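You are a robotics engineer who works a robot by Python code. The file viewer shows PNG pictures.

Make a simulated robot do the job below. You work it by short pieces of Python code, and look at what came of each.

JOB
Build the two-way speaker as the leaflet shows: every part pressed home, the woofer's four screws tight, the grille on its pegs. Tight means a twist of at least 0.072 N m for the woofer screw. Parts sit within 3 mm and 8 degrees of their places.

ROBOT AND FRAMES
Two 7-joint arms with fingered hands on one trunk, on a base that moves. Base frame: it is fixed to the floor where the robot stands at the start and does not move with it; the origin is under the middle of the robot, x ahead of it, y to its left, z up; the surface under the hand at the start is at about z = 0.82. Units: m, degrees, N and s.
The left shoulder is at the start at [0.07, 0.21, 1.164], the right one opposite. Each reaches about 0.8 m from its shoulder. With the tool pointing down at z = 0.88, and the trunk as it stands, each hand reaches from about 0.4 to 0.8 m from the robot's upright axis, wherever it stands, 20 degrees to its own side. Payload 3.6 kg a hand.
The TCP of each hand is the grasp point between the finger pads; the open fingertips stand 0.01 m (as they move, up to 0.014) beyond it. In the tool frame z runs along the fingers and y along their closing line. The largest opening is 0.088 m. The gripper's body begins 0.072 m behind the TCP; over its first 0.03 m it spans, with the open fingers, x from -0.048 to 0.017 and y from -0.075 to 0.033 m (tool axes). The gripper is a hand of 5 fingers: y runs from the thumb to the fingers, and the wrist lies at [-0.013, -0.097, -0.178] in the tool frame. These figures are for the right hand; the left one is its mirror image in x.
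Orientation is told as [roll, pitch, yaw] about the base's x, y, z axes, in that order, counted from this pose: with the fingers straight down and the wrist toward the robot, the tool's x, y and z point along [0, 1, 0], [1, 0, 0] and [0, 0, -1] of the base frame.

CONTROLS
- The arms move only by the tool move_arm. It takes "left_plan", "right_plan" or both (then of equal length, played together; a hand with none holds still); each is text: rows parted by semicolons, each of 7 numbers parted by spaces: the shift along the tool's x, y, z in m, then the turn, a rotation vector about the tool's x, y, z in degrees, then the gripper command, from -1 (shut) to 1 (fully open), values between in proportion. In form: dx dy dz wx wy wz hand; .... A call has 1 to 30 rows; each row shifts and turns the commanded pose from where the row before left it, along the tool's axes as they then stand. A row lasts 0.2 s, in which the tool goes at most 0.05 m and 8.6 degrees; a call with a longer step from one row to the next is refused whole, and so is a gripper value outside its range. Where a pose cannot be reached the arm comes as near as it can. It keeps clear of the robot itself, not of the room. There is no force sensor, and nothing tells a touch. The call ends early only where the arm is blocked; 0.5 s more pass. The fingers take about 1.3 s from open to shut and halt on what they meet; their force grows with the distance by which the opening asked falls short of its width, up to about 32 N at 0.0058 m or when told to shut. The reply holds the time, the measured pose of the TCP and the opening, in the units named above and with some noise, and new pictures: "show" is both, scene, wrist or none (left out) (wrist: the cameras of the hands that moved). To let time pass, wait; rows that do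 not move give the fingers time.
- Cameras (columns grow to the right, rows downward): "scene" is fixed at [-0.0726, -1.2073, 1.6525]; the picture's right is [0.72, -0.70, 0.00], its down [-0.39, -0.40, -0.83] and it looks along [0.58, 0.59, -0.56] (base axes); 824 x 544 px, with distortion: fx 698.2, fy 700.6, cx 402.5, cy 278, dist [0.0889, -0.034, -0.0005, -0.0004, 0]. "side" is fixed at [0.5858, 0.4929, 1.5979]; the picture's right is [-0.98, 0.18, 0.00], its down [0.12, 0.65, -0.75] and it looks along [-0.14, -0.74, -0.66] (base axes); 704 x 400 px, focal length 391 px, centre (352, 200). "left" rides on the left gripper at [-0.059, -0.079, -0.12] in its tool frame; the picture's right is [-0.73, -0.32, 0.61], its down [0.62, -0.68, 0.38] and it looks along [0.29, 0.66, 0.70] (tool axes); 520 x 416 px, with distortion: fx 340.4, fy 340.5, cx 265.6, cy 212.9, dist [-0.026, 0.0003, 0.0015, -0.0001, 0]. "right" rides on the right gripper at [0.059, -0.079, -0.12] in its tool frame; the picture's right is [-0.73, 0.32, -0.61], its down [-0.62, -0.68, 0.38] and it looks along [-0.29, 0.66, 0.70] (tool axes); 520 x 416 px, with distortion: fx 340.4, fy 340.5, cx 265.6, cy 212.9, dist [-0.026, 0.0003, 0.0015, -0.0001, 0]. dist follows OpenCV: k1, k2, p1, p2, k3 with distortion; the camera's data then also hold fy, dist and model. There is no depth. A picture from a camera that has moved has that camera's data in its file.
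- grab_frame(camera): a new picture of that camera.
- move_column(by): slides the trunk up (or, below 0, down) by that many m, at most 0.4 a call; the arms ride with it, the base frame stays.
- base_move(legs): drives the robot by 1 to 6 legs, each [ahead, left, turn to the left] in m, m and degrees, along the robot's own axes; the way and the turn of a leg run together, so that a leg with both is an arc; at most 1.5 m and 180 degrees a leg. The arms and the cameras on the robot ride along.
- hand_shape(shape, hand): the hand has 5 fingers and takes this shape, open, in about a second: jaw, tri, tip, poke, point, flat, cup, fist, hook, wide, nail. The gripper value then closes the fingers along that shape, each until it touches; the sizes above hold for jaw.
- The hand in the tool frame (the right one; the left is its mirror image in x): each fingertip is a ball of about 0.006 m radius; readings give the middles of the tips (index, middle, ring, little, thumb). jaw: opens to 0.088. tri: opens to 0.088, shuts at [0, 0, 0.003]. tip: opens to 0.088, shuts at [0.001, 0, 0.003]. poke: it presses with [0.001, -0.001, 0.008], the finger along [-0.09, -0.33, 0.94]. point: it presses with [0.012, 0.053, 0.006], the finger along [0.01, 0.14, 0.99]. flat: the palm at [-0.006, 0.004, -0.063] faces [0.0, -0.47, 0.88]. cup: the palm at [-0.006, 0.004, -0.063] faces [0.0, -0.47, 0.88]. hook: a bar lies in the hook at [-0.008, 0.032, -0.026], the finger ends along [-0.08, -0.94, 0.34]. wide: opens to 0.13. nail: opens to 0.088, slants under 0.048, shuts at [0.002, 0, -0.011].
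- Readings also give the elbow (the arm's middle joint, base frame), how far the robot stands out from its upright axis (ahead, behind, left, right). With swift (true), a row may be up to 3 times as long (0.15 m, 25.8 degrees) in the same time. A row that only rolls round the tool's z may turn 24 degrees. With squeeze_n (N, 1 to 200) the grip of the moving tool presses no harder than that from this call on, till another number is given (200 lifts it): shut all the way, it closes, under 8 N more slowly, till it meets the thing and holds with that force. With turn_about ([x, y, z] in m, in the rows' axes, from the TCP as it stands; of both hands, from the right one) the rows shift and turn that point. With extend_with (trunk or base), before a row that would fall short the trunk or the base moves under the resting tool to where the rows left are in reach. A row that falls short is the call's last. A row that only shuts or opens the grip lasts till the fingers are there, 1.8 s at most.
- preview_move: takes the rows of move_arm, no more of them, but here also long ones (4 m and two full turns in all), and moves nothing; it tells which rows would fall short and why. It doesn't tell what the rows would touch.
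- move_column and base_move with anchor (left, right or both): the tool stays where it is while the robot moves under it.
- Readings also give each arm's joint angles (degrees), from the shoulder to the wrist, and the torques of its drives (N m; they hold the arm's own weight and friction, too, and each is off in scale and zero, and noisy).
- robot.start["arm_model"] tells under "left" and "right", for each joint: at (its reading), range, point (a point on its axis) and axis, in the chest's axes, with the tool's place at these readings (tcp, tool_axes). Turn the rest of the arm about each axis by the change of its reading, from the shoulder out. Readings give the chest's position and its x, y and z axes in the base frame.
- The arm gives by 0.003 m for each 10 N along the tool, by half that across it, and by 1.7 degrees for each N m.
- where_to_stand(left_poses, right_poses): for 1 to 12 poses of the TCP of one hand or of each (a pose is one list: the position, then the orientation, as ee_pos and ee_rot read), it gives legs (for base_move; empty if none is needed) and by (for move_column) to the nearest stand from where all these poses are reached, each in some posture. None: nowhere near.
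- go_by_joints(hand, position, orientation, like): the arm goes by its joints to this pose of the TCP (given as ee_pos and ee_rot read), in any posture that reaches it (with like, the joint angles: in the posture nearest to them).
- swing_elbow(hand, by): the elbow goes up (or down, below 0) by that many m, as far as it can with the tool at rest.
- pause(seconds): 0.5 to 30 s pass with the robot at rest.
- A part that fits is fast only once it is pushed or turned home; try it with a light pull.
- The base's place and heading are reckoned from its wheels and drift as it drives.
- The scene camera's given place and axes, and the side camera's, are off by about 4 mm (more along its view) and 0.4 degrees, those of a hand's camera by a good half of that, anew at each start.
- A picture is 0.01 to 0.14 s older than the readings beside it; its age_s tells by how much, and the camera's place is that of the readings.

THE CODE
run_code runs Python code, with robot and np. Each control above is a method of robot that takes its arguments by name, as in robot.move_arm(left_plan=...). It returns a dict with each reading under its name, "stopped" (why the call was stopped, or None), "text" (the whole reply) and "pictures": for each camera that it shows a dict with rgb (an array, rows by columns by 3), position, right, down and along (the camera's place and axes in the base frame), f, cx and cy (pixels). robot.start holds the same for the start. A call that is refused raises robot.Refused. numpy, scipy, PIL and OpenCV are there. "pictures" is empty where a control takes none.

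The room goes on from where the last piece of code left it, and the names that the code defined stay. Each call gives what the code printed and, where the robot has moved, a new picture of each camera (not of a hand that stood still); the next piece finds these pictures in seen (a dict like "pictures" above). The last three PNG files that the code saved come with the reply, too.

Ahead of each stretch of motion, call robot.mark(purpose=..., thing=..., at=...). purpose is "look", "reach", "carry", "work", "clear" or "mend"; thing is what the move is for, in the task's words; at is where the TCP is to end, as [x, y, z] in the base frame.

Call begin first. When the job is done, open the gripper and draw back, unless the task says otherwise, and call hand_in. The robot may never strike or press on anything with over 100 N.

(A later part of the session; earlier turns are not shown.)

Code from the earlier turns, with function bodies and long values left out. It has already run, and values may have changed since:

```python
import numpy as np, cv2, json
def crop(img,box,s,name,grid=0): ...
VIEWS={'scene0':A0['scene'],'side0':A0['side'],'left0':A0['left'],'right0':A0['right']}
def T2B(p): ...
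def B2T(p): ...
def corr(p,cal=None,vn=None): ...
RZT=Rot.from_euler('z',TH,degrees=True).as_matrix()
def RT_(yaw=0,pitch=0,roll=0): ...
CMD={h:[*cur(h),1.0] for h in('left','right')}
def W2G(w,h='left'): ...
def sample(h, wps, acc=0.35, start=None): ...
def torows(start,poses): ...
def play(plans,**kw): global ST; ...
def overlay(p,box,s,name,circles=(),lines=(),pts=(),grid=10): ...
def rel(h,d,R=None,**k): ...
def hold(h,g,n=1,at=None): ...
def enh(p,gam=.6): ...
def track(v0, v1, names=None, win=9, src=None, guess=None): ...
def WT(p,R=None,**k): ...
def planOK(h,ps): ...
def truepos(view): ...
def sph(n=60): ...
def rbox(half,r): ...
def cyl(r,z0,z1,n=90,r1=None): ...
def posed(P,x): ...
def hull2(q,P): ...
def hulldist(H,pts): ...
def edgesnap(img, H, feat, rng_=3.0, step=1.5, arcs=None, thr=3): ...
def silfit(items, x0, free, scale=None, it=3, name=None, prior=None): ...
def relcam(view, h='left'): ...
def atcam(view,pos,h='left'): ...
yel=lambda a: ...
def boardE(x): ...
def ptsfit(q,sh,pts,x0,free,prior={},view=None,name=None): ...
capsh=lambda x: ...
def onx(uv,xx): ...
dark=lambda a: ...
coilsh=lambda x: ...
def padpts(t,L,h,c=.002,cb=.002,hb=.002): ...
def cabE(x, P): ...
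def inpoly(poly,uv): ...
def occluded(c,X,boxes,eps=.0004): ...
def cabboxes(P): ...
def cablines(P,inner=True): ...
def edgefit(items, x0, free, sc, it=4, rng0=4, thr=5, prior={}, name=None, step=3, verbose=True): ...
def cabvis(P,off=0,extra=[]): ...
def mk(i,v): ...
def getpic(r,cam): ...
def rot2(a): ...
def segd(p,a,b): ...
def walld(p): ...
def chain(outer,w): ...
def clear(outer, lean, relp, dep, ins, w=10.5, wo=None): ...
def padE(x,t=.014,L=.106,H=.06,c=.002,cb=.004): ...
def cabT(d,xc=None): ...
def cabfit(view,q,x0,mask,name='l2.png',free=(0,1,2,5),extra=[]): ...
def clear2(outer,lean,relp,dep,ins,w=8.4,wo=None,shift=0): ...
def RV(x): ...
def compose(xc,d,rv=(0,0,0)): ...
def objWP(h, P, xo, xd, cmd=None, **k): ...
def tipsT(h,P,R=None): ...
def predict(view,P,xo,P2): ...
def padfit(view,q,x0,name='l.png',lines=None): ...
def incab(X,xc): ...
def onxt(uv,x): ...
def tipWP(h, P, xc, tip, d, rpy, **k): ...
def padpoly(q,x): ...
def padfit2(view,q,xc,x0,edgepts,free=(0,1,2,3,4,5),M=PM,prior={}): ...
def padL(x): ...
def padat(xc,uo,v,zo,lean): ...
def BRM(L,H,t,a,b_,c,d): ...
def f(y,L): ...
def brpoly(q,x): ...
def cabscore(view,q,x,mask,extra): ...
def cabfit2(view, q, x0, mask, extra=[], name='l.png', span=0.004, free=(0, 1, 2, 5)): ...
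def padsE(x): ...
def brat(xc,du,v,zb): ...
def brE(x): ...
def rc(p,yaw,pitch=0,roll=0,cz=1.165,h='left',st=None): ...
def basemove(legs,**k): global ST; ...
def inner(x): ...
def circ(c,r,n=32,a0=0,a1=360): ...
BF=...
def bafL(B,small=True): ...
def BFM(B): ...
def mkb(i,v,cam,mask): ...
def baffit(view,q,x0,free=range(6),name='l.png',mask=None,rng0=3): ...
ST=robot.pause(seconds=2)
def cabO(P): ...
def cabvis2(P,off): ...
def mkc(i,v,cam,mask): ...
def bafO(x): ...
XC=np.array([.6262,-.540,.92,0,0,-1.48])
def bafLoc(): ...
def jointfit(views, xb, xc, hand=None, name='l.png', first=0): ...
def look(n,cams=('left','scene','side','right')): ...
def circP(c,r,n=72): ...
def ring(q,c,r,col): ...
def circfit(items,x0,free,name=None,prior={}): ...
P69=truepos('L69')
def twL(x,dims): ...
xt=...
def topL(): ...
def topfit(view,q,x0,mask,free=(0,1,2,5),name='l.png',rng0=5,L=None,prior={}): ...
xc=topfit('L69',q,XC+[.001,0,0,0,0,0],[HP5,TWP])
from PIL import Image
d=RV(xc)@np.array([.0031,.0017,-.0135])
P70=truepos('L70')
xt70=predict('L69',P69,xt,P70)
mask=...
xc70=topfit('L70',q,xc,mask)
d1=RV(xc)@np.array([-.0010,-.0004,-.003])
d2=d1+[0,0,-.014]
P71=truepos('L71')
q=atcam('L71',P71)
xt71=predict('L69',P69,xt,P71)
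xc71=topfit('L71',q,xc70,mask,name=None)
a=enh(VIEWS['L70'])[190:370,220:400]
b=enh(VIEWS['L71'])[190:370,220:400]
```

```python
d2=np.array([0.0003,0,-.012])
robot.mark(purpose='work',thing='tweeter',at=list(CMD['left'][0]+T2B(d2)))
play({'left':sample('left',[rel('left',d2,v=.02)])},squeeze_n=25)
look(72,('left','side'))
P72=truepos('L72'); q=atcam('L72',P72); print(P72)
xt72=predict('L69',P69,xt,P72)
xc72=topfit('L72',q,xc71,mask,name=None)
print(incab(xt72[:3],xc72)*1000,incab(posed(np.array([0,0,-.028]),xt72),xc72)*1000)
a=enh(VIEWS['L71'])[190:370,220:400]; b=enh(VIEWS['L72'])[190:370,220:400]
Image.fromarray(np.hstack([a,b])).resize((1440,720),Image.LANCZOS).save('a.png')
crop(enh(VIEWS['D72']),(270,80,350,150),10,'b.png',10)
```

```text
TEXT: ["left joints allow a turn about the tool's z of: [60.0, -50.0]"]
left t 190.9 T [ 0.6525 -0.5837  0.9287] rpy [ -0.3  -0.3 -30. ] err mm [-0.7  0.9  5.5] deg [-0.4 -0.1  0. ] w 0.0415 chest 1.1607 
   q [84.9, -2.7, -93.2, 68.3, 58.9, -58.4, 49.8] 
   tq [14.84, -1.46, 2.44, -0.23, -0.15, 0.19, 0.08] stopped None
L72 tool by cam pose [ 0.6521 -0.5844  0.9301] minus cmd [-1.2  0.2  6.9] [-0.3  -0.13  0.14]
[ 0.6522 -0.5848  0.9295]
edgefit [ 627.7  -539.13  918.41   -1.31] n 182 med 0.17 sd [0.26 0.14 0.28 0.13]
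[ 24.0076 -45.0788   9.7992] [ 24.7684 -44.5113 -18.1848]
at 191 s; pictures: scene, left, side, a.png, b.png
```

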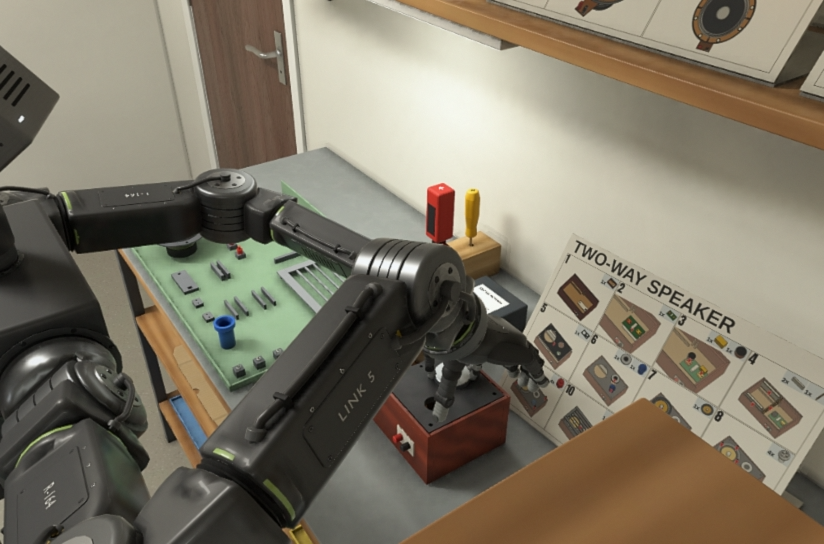

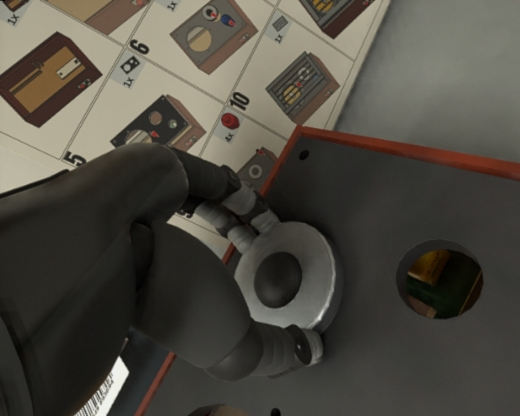

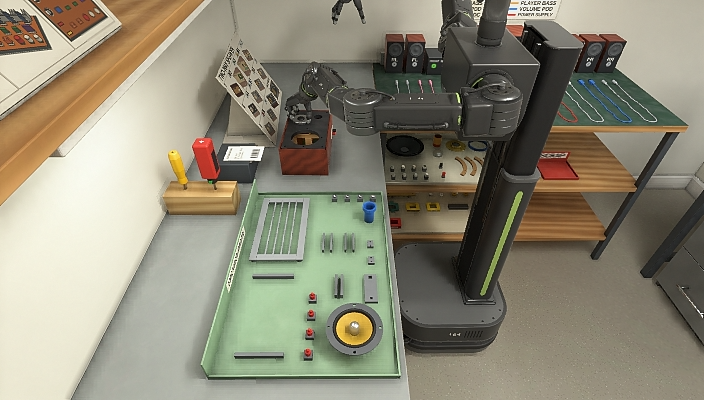

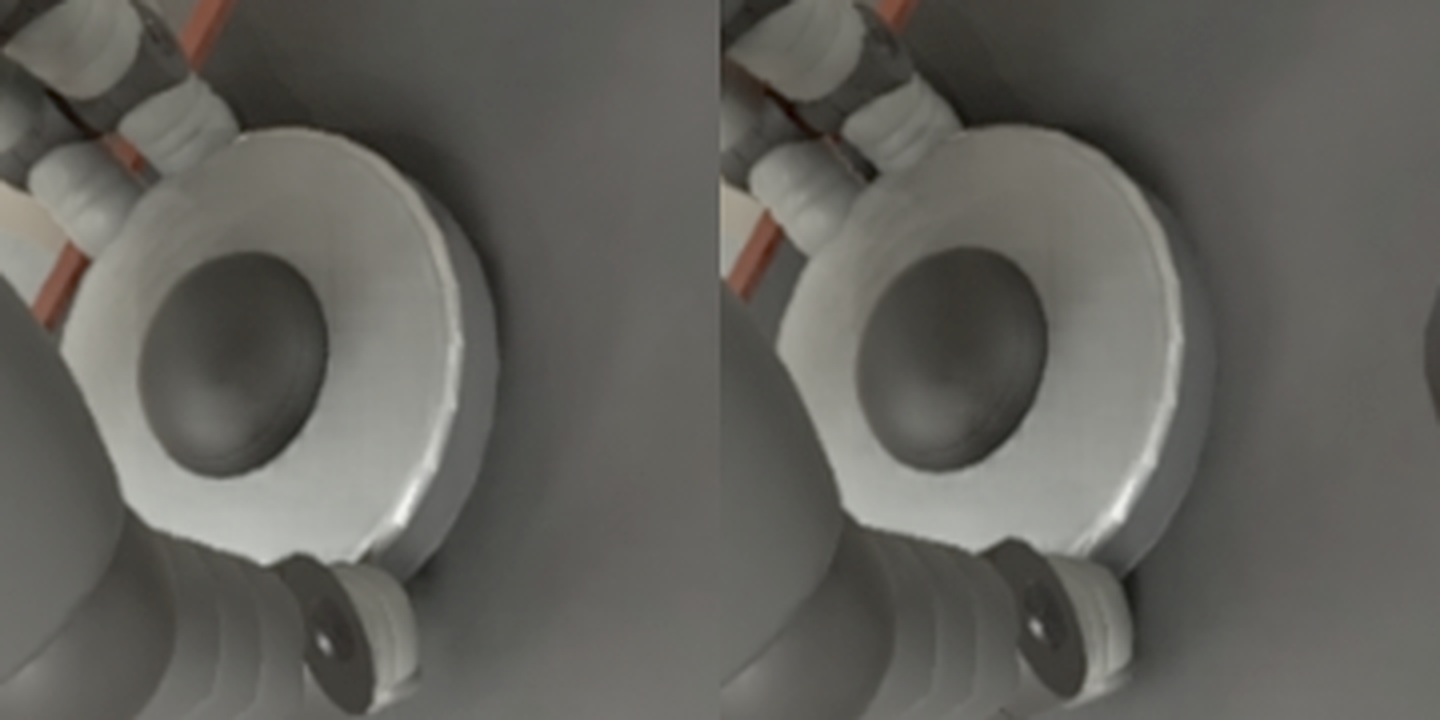

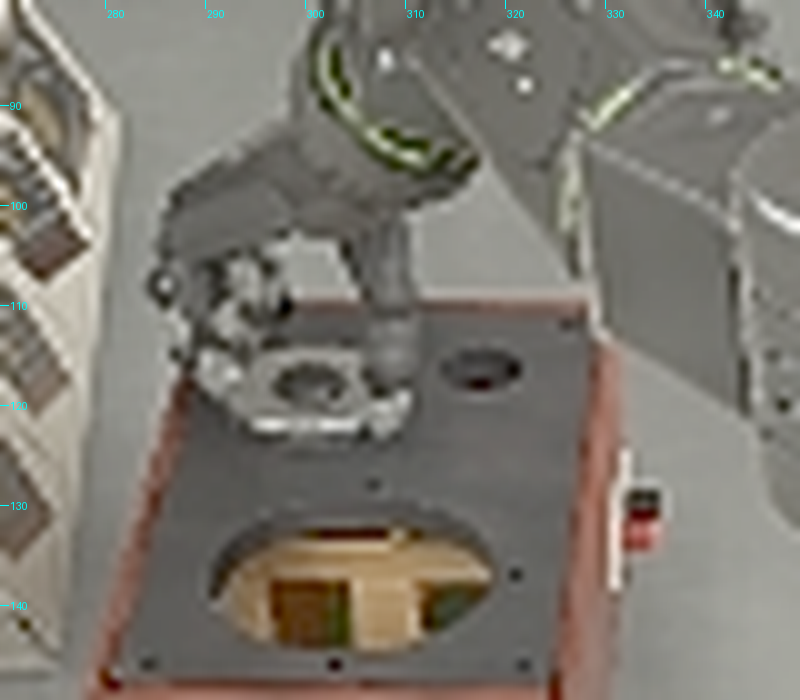

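```python
robot.mark(purpose='work',thing='tweeter',at=list(CMD['left'][0]+T2B([0,0,-.0035])))
play({'left':sample('left',[rel('left',[0,0,-.0035],v=.02)])},squeeze_n=25)
look(73,('left',))
P73=truepos('L73'); q=atcam('L73',P73); xc73=topfit('L73',q,xc72,mask,name=None); print('TCP in cab',incab(P73,xc73)*1000, incab(P72,xc72)*1000,incab(P71,xc71)*1000)
play({'left':sample('left',[rel('left',[0,0,.0035+.0045+.002],v=.03)])},squeeze_n=25)
look(74,('left',))
P74=truepos('L74'); q=atcam('L74',P74); xc74=topfit('L74',q,xc72,mask,name=None); print('TCP in cab',incab(P74,xc74)*1000)
Image.fromarray(np.hstack([enh(VIEWS[k])[190:370,220:400] for k in('L72','L73','L74')])).resize((1620,540),Image.LANCZOS).save('a.png')
```

```text
TEXT: ["left joints allow a turn about the tool's z of: [60.0, -50.0]"]
left t 191.5 T [ 0.6523 -0.5836  0.9286] rpy [ -0.5  -0.3 -29.8] err mm [-1.   1.   8.9] deg [-0.6 -0.   0.2] w 0.0415 chest 1.1604 
   q [84.8, -2.7, -93.1, 68.1, 58.8, -58.2, 49.7] 
   tq [9.52, -0.79, 0.06, -0.25, 0.29, -0.58, -0.13] stopped None
L73 tool by cam pose [ 0.6519 -0.5844  0.93  ] minus cmd [-1.4  0.2 10.3] [-0.44 -0.17  0.15]
edgefit [ 627.79 -539.14  918.31   -1.33] n 183 med 0.18 sd [0.28 0.14 0.29 0.14]
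TCP in cab [ 25.2222 -45.0749  11.1402] [ 25.484  -45.129   11.1217] [ 26.0186 -45.0038  17.3117]
TEXT: ["left joints allow a turn about the tool's z of: [60.0, -50.0]"]
left t 192.4 T [ 0.6526 -0.5835  0.9289] rpy [ -0.3  -0.1 -29.9] err mm [-0.7  1.  -0.8] deg [-0.3  0.1  0.1] w 0.0407 chest 1.1616 
   q [84.9, -2.6, -92.9, 68.6, 58.9, -58.7, 49.8] 
   tq [22.12, 0.02, 5.2, -0.13, -0.74, 0.72, 0.07] stopped None
L74 tool by cam pose [ 0.6517 -0.584   0.9295] minus cmd [-1.6  0.6 -0.2] [-0.25  0.03  0.16]
edgefit [ 627.54 -538.87  918.24   -1.35] n 182 med 0.17 sd [0.27 0.13 0.27 0.14]
TCP in cab [ 25.521  -45.0829  11.1168]
at 192 s; pictures: scene, side, a.png
```

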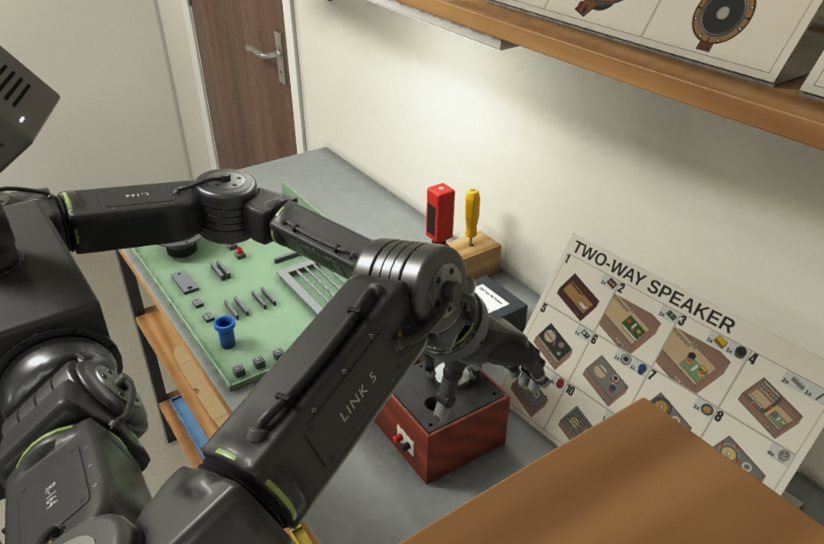

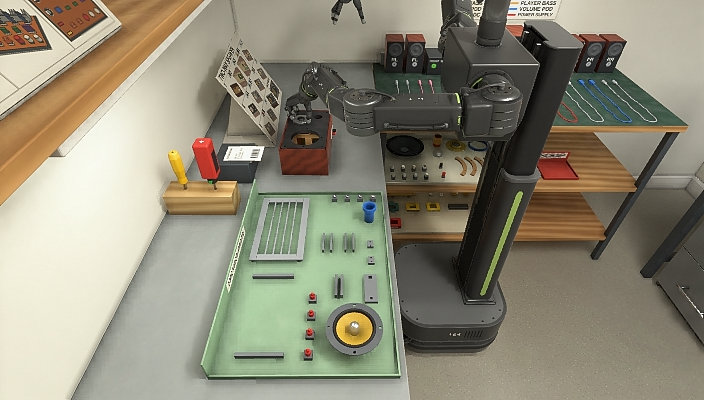

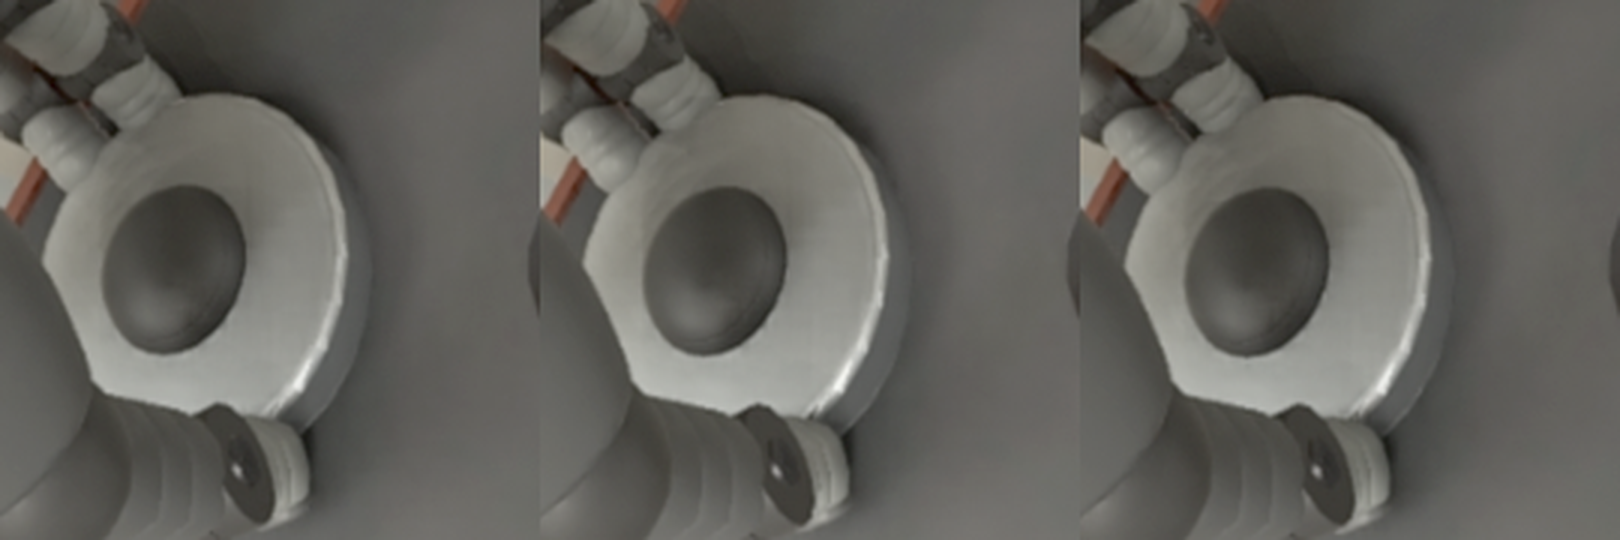

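```python
print(ST['text'])
print('elbows',B2T(ST['left_elbow']) if 'left_elbow' in ST else [k for k in ST])
for cz in (1.165,1.25,1.32,1.40):
    print('cz',cz)
    for yaw in (-60,-30,0,30,60):
        print('  yaw',yaw,'port',rc((0.4317,-0.2037,0.878),yaw,cz=cz),rc((0.4317,-0.2037,0.96),yaw,cz=cz)[0],'hole',rc((0.594,-0.615,0.93),yaw,cz=cz)[0],rc((0.594,-0.615,1.0),yaw,cz=cz)[0])
```

```text
time_s: 192.4
left_ee_pos: [0.5425, -0.6871, 0.9289]
left_ee_rot: [-0.3, -0.1, -39.8]
left_width: 0.0407
left_shape: tri
left_fingertips: [[-0.007, 0.0306, 0.0029], [0.0075, 0.0282, 0.0029], [0.0207, -0.0035, -0.055], [0.0312, -0.0055, -0.0591], [0.0002, -0.0311, 0.0026]]
left_joint angles: [84.9, -2.6, -92.9, 68.6, 58.9, -58.7, 49.8]
left_joint torques: [22.12, 0.02, 5.2, -0.13, -0.74, 0.72, 0.07]
left_elbow: [0.3986, -0.3285, 1.1334]
right_ee_pos: [0.3397, -0.8988, 1.1677]
right_ee_rot: [0.1, 0.1, -9.2]
right_width: 0.0878
right_shape: jaw
right_fingertips: [[0.0047, 0.0492, 0.0017], [-0.0092, 0.05, 0.0032], [-0.0234, 0.0505, 0.0], [-0.0352, 0.0481, -0.016], [0.0, -0.05, 0.0009]]
right_joint angles: [31.9, 110.9, -8.1, 116.5, 103.6, -69.2, 23.4]
right_joint torques: [4.02, 9.04, 5.29, -2.07, -0.06, 0.38, 0.05]
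right_elbow: [-0.0382, -0.9353, 1.2656]
left joints allow a turn about the tool's z of: [60.0, -50.0]
trunk travel left (down, up): [-0.699, 0.241]
robot x, y, heading: [-0.0018, -0.4302, -9.3]
stands out: [0.629, 0.267, 0.267, 0.573]
chest position: [0.005, -0.4375, 1.1616]
chest axes: [[0.987, -0.1605, -0.0021], [0.1605, 0.987, 0.0017], [0.0018, -0.002, 1.0]]
elbows [ 0.4492 -0.255   1.1334]
cz 1.165
  yaw -60 port (np.float64(0.0), [24, 82, -46, 134, 79, -44, -15]) 0.0 hole 0.0 0.0
  yaw -30 port (np.float64(5.6), [65, 84, -93, 142, 42, -45, 43]) 29.7 hole 0.0 0.0
  yaw 0 port (np.float64(36.8), [76, 74, -105, 142, 32, -67, 81]) 61.7 hole 0.0 0.0
  yaw 30 port (np.float64(29.3), [113, 43, -145, 142, 43, -79, 139]) 53.7 hole 36.6 36.2
  yaw 60 port (np.float64(19.9), [117, 29, -145, 138, 67, -79, 167]) 13.0 hole 90.0 91.2
cz 1.25
  yaw -60 port (np.float64(0.0), [17, 74, -51, 124, 69, -37, -19]) 0.0 hole 0.0 0.0
  yaw -30 port (np.float64(0.0), [14, 75, -54, 133, 27, -43, 41]) 4.1 hole 0.0 0.0
  yaw 0 port (np.float64(0.0), [17, 68, -60, 137, 9, -68, 76]) 35.1 hole 0.0 0.0
  yaw 30 port (np.float64(0.0), [-21, -14, 0, 136, -26, -79, 17]) 27.9 hole 38.4 36.8
  yaw 60 port (np.float64(23.0), [-20, -21, -4, 131, -49, -79, 45]) 20.4 hole 91.5 90.1
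cz 1.32
  yaw -60 port (np.float64(0.0), [14, 67, -55, 114, 67, -32, -25]) 0.0 hole 0.0 0.0
  yaw -30 port (np.float64(0.0), [8, 67, -55, 121, 19, -37, 39]) 0.0 hole 0.0 0.0
  yaw 0 port (np.float64(0.0), [8, 61, -58, 126, 0, -61, 75]) 0.0 hole 0.0 0.0
  yaw 30 port (np.float64(0.0), [-23, 5, -9, 125, -22, -73, 41]) 0.0 hole 42.3 38.4
  yaw 60 port (np.float64(0.0), [-19, -17, -3, 119, -47, -78, 54]) 23.9 hole 95.5 91.5
cz 1.4
  yaw -60 port (np.float64(0.0), [12, 57, -58, 98, 71, -27, -38]) 0.0 hole 0.0 0.0
  yaw -30 port (np.float64(0.0), [3, 56, -53, 106, 15, -29, 33]) 0.0 hole 0.0 0.0
  yaw 0 port (np.float64(0.0), [2, 51, -55, 109, -8, -51, 74]) 0.0 hole 27.3 0.0
  yaw 30 port (np.float64(0.0), [-2, 40, -49, 109, -14, -74, 91]) 0.0 hole 70.5 43.6
  yaw 60 port (np.float64(0.0), [-17, -9, -5, 103, -44, -71, 70]) 0.0 hole 115.9 96.5
at 192 s; pictures: none, as the robot has not moved
```

```python
h='left'
c0=CMD[h]
st=[c0[0]+T2B([0,0,-.001]),c0[1],W2G(.066)]
PORT=np.array([0.4317,-0.2037,0.880])
Rp=RT_(-55)
cy=B2T(Rp@np.array([0,.0015,0]))
wps=[dict(p=st[0]+T2B([0,0,.045]),v=.12,b=.02),WT((0.56,-0.36,0.99),RT_(-42),b=.1),WT(PORT+cy+[0.02,-0.02,.07],Rp,g=W2G(.056),b=.03),WT(PORT+cy+[0,0,.035],Rp,v=.12)]
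ps=[tuple(st)]+sample(h,wps,start=st)
print(len(ps),planOK(h,ps))
r=robot.preview_move(left_plan=torows(CMD[h],ps[:30])); print(r['text'])
```

```text
17 True
every row is in reach
left fingertips at the last pose, as now bent (base frame): [[0.398, -0.306, 0.911], [0.41, -0.299, 0.911], [0.41, -0.264, 0.969], [0.418, -0.258, 0.973], [0.379, -0.247, 0.911]]
at 192 s; pictures: scene, side
```

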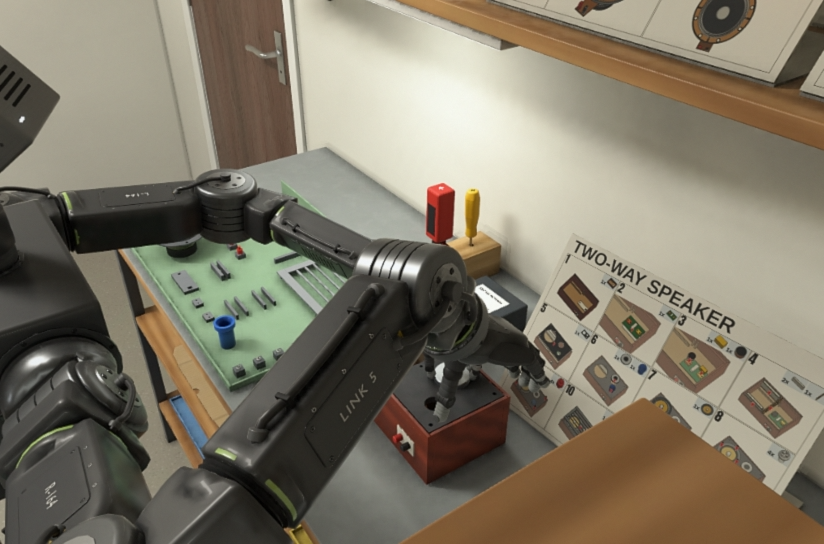

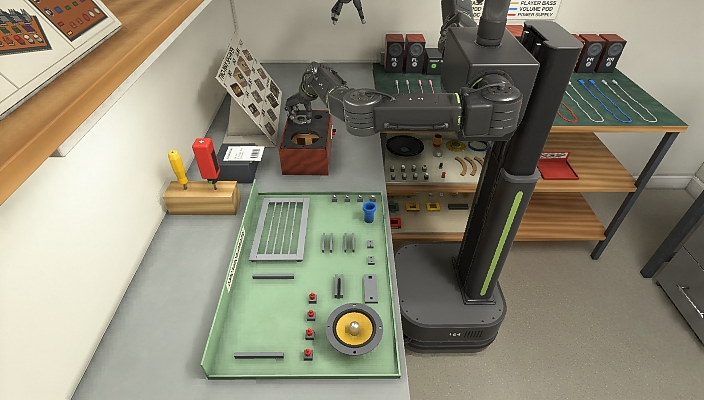

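```python
robot.mark(purpose='clear',thing='tweeter',at=list(st[0]))
play({h:[(st[0],st[1],-1.),tuple(st)]},squeeze_n=12)
robot.mark(purpose='reach',thing='port',at=list(T2B(PORT)))
play({h:sample(h,wps)})
look(75)
crop(enh(VIEWS['L75']),(180,160,440,416),4,'a.png',10)
```

```text
TEXT: ["left joints allow a turn about the tool's z of: [60.0, -50.0]"]
left t 194.1 T [ 0.653  -0.5841  0.9292] rpy [ -0.2  -0.1 -29.9] err mm [-0.3  0.5  0.5] deg [-0.2  0.   0.1] w 0.066 chest 1.1619 
   q [84.9, -2.7, -92.9, 68.5, 58.8, -58.8, 49.8] 
   tq [19.78, -0.57, 4.4, 0.31, -0.29, 0.38, 0.09] stopped None
TEXT: ["left joints allow a turn about the tool's z of: [190.0, -20.0]"]
left t 198.4 T [ 0.4329 -0.2034  0.9148] rpy [  0.   -0.1 -55. ] err mm [-0.4  2.   0.1] deg [-0.1 -0.1  0. ] w 0.0583 chest 1.1615 
   q [77.9, 87.0, -94.0, 137.7, 80.8, -42.7, -5.6] 
   tq [7.24, 1.39, 3.62, 0.76, -0.04, 0.6, 0.12] stopped None
L75 tool by cam pose [ 0.434  -0.2049  0.9142] minus cmd [ 0.7  0.5 -0.5] [ 0.08 -0.25 -0.08]
R75 tool by cam pose [ 0.4892 -0.8256  1.1685] minus cmd [2.6 3.4 1.2] [-0.06 -0.03 -0.03]
at 198 s; pictures: scene, left, side, a.png
```

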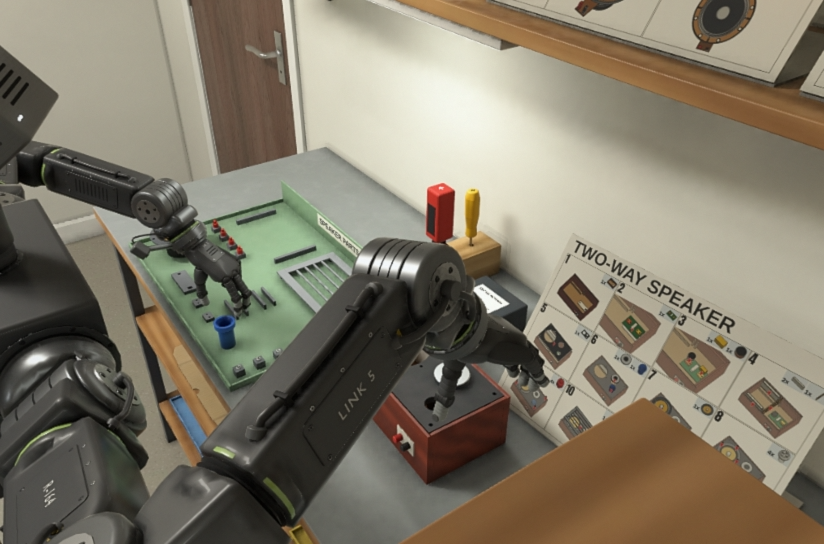

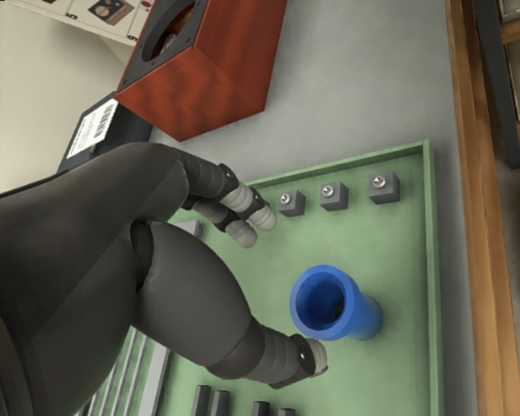

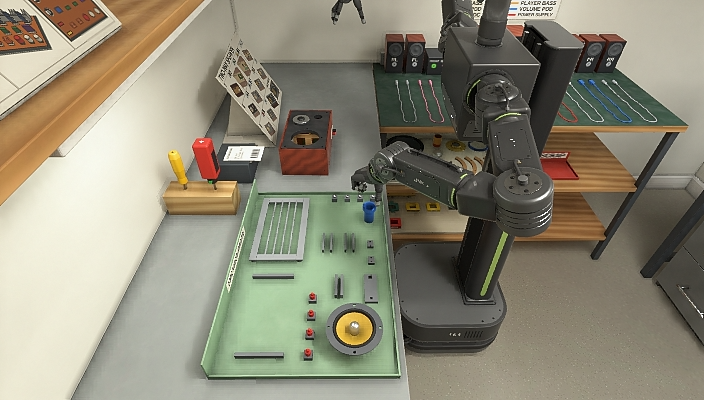

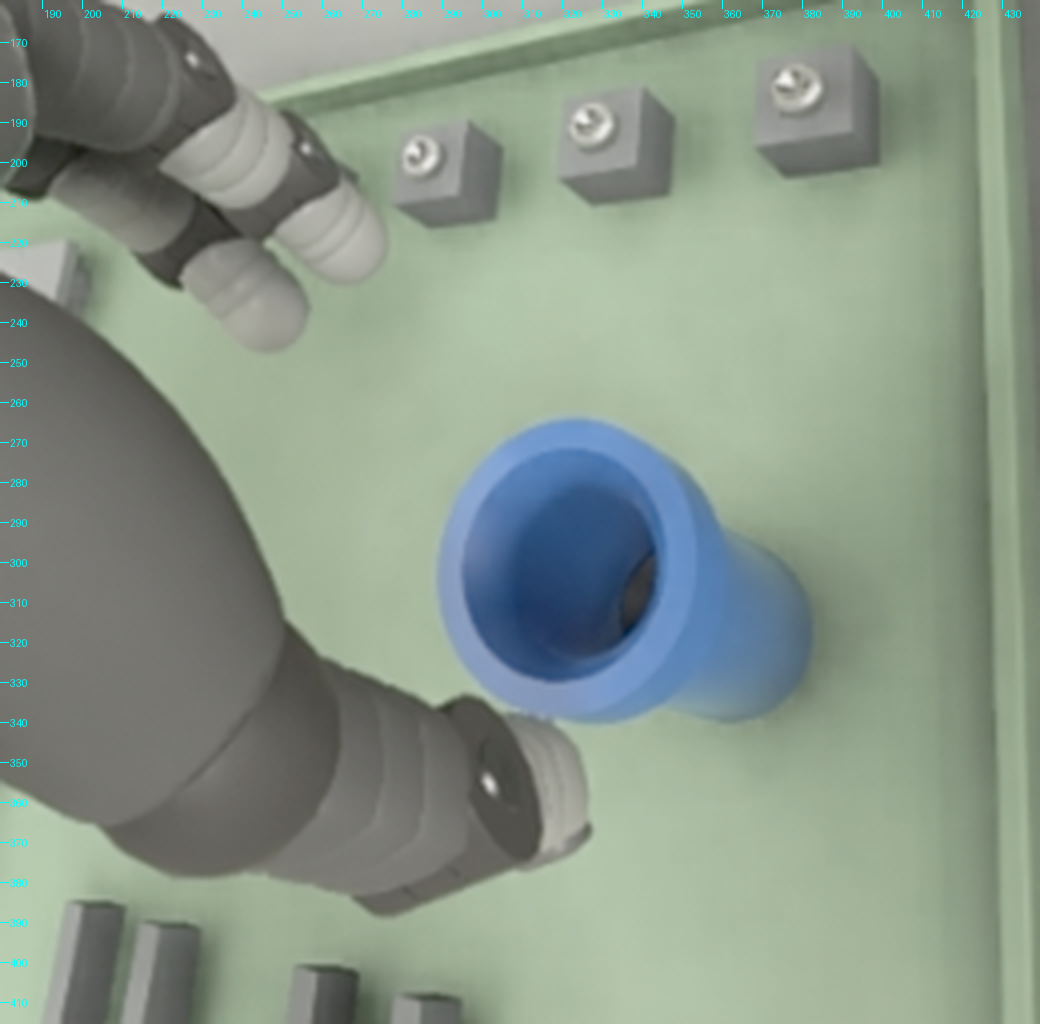

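```python
P75=truepos('L75'); q75=atcam('L75',P75); print(P75)
cam=B2T(q75['position']); TA=np.degrees(np.arctan2(cam[1]-PORT[1],cam[0]-PORT[0])); print(TA)
def portL(x,ta):
    c=x[:3]; ro,ri,hf,rt,H=x[6:11]
    return posed(np.array(circ([0,0,0],ro,40)+circ([0,0,0],ri,32)+circ([0,0,-hf],ro,14,ta-70,ta+70)+circ([0,0,-H],rt,14,ta-75,ta+75)),x)
thumb=[np.array([(285,333),(300,331),(322,338),(330,370),(270,395),(250,340)],float)]
x0=np.r_[PORT,0,0,0,.018,.0138,.010,.0138,.057]
its=[dict(view='L75',cam=q75,lines=lambda x:portL(np.r_[x[:10],x[2]-.8235],TA),mask=thumb,ds=.001)]
xp=edgefit(its,x0,[0,1,2,6,7,8,9],[.001]*3+[1]*3+[.001]*5,name='l.png',rng0=4,thr=3)
print(xp)
ims=[]
for v,b in (('S75',(200,300,250,360)),('D75',(350,190,390,235))):
    qq=corr(VIEWS[v]); overlay(enh(VIEWS[v]),b,14,'a.png' if v[0]=='S' else 'b.png',lines=[ring(qq,xp[:3],xp[6],(255,255,0)),ring(qq,np.r_[xp[:2],.8235],xp[9],(255,255,0))])
```

```text
[ 0.4333 -0.2049  0.9146]
162.84786210204712
edgefit [ 432.3  -202.85  876.2    19.09   14.95    0.06   14.22] n 280 med 0.08 sd [0.7  0.22 1.21 0.17 0.15 0.48 0.54]
[ 0.4323 -0.2028  0.8762  0.      0.      0.      0.0191  0.015   0.0001  0.0142  0.057 ]
at 198 s; pictures: l.png, a.png, b.png
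```

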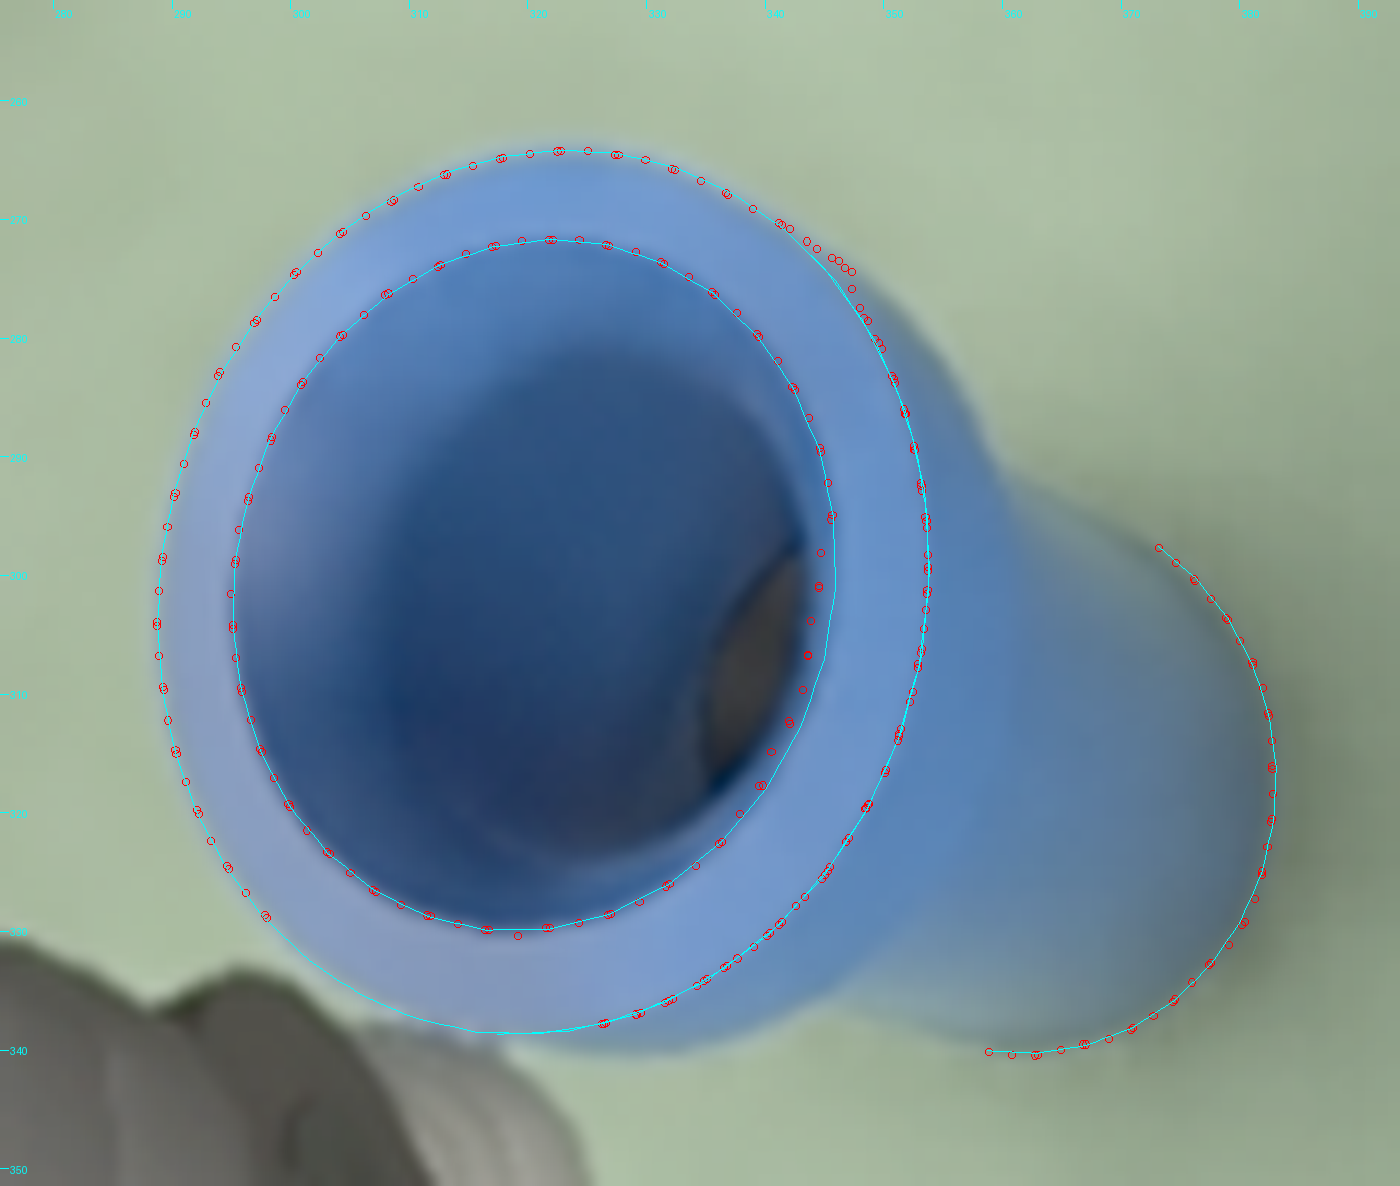

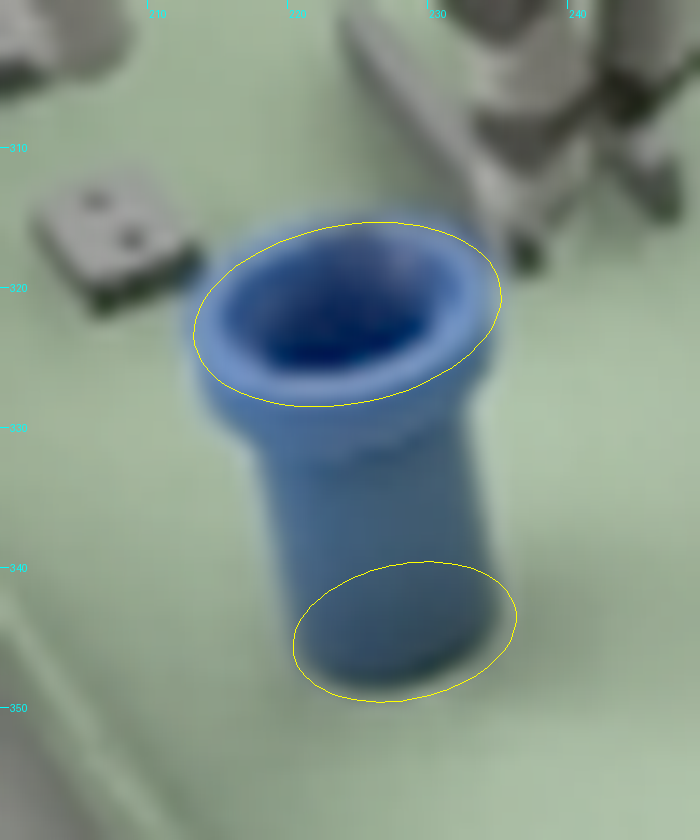

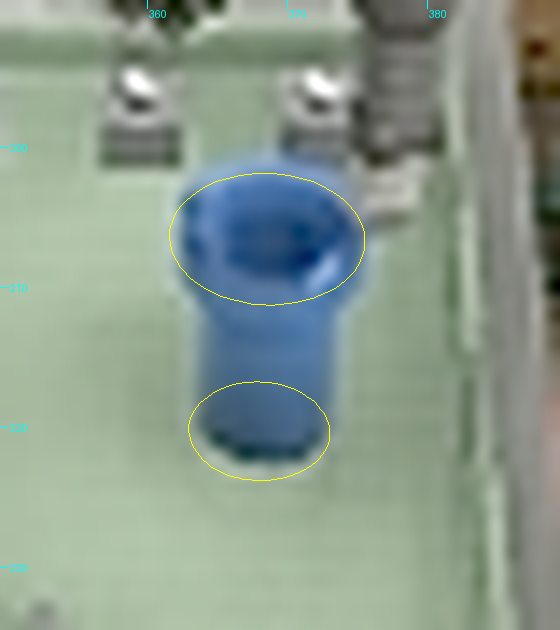

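```python
PORT=np.array([0.4318,-0.2027,0.8772])
tgt=PORT+B2T(Rp@np.array([0,.0010,0]))+[0,0,.0005]
d=tgt-P75; print(d*1000)
robot.mark(purpose='reach',thing='port',at=list(T2B(tgt)))
ps=sample(h,[rel(h,np.r_[d[:2],-.015],v=.08,b=.006),rel(h,d,v=.06)])
ps+=hold(h,-1.,1,at=ps[-1])
play({h:ps},squeeze_n=12)
look(76,('left',))
crop(enh(VIEWS['L76']),(220,200,400,380),5,'a.png',10)
print(ST['left_fingertips'])
```

```text
[ -0.9568   1.3934 -36.9348]
TEXT: ["left joints allow a turn about the tool's z of: [200.0, -30.0]"]
left t 201.3 T [ 0.4318 -0.2024  0.876 ] rpy [ -0.1  -0.1 -55.1] err mm [-0.6  1.5 -1.8] deg [-0.1  0.  -0.1] w 0.0288 chest 1.1615 
   q [72.8, 85.2, -97.1, 135.3, 74.2, -37.2, -4.7] 
   tq [8.12, 3.26, 3.81, 1.24, 0.05, 0.57, 0.1] stopped None
L76 tool by cam pose [ 0.4316 -0.2037  0.8769] minus cmd [-0.8  0.2 -0.8] [-0.08 -0.18 -0.13]
[[-0.0085, 0.0191, 0.0031], [0.0072, 0.0177, 0.0035], [0.0208, -0.0061, -0.0495], [0.0304, -0.007, -0.0539], [0.0, -0.0242, 0.001]]
at 201 s; pictures: scene, left, side, a.png
```

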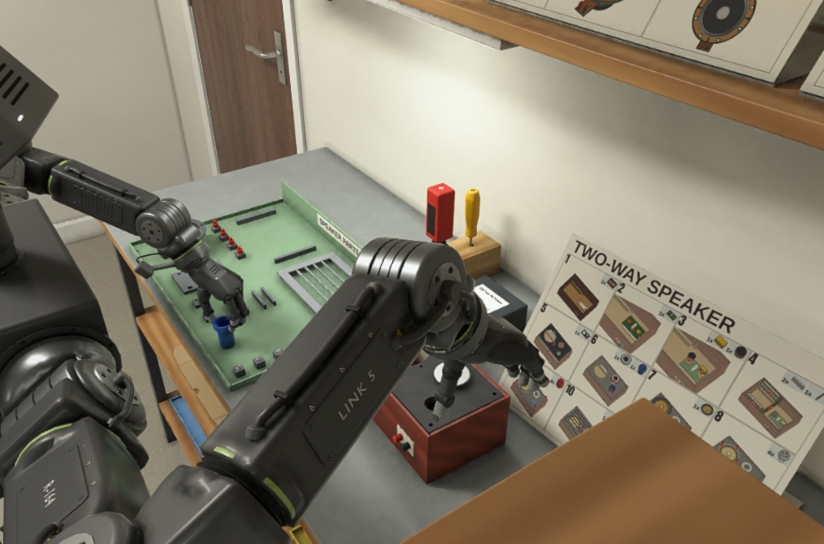

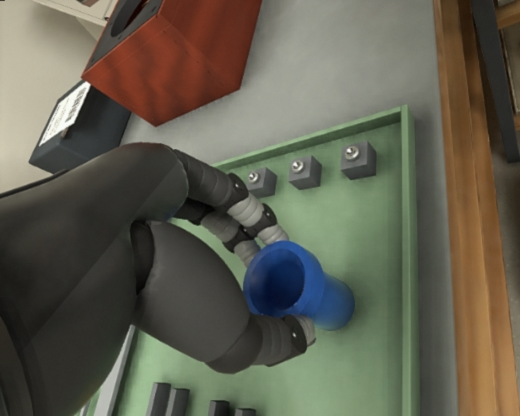

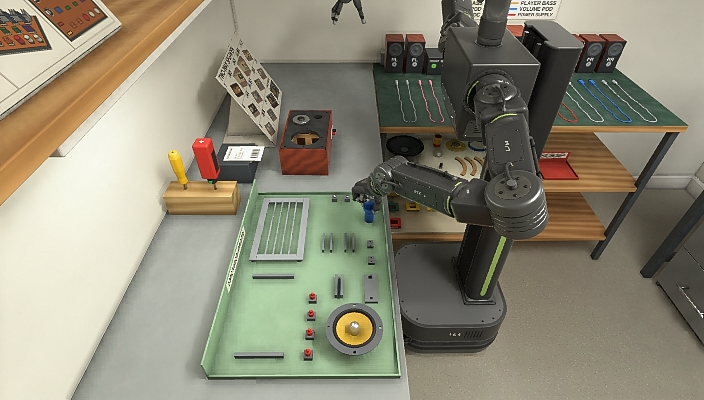

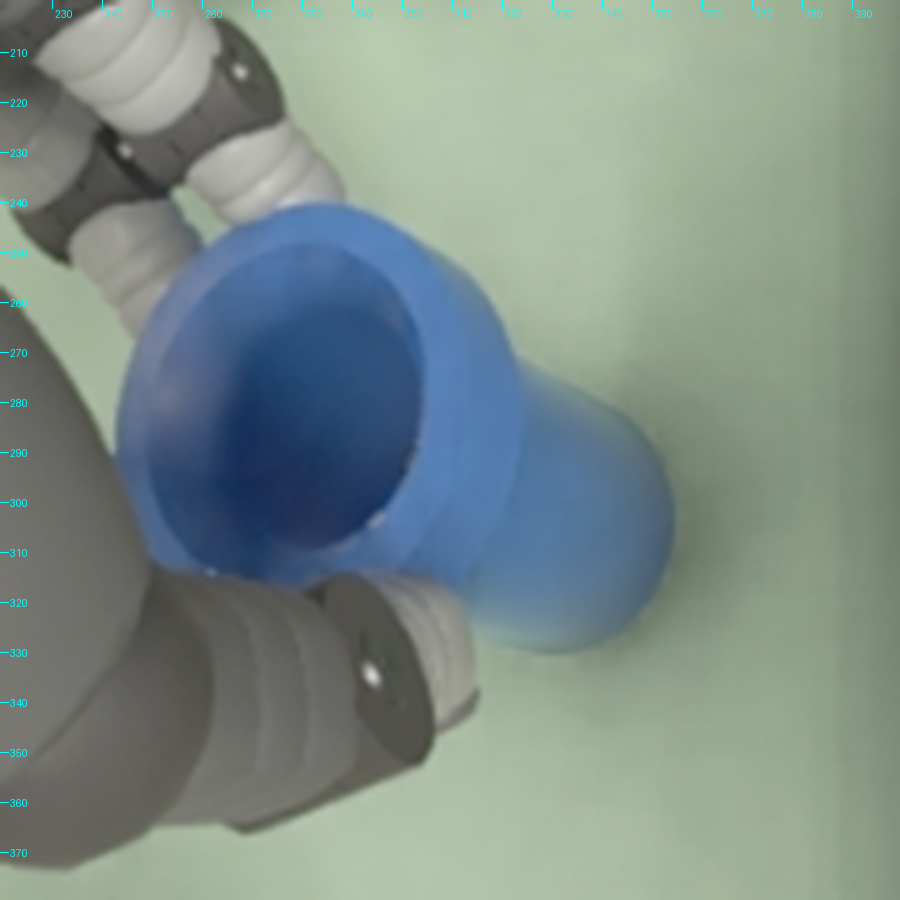

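```python
P76=truepos('L76'); q76=atcam('L76',P76)
th76=[np.array([(225,270),(243,292),(250,311),(300,311),(318,320),(320,345),(270,370),(225,370)],float)]
its=[dict(view='L76',cam=q76,lines=lambda x:portL(x,TA),mask=th76,ds=.001)]
xp76=edgefit(its,np.r_[PORT+[-.0008,.0008,0],0,0,0,.019,.0149,.0098,.014,.053],[0,1,2,8,9,10],[.001]*3+[1]*3+[.001]*5,name='l.png',rng0=4,thr=2)
print(xp76,P76)
XCc=(xc74+np.r_[XC[:3]+[.0015,.001,-.0013],0,0,-1.35])/2
hole=posed(np.array([BF['ou'],BF['ov'],0]),XCc); print(hole)
Rq=RT_(-40); dR=RZT.T@Rq@CMD[h][1].T@RZT
off=dR@(P76-xp76[:3])
tg=hole+[0,0,.054+.022]+off
wps=[rel(h,[0,0,.06],v=.10,b=.02),WT((0.50,-0.30,1.005),RT_(-50),b=.06),WT(tg+[0,0,.01],Rq,b=.01),WT(tg,Rq,v=.08)]
ps=sample(h,wps); print(len(ps),planOK(h,ps))
```

```text
edgefit [ 429.79 -202.02  878.3     8.86   14.01   50.74] n 219 med 0.16 sd [0.59 0.27 0.74 0.64 0.42 1.17]
[ 0.4298 -0.202   0.8783  0.      0.      0.      0.019   0.0149  0.0089  0.014   0.0507] [ 0.4315 -0.2039  0.8766]
[ 0.5955 -0.614   0.9185]
17 True
at 201 s; pictures: scene, side, l.png
```

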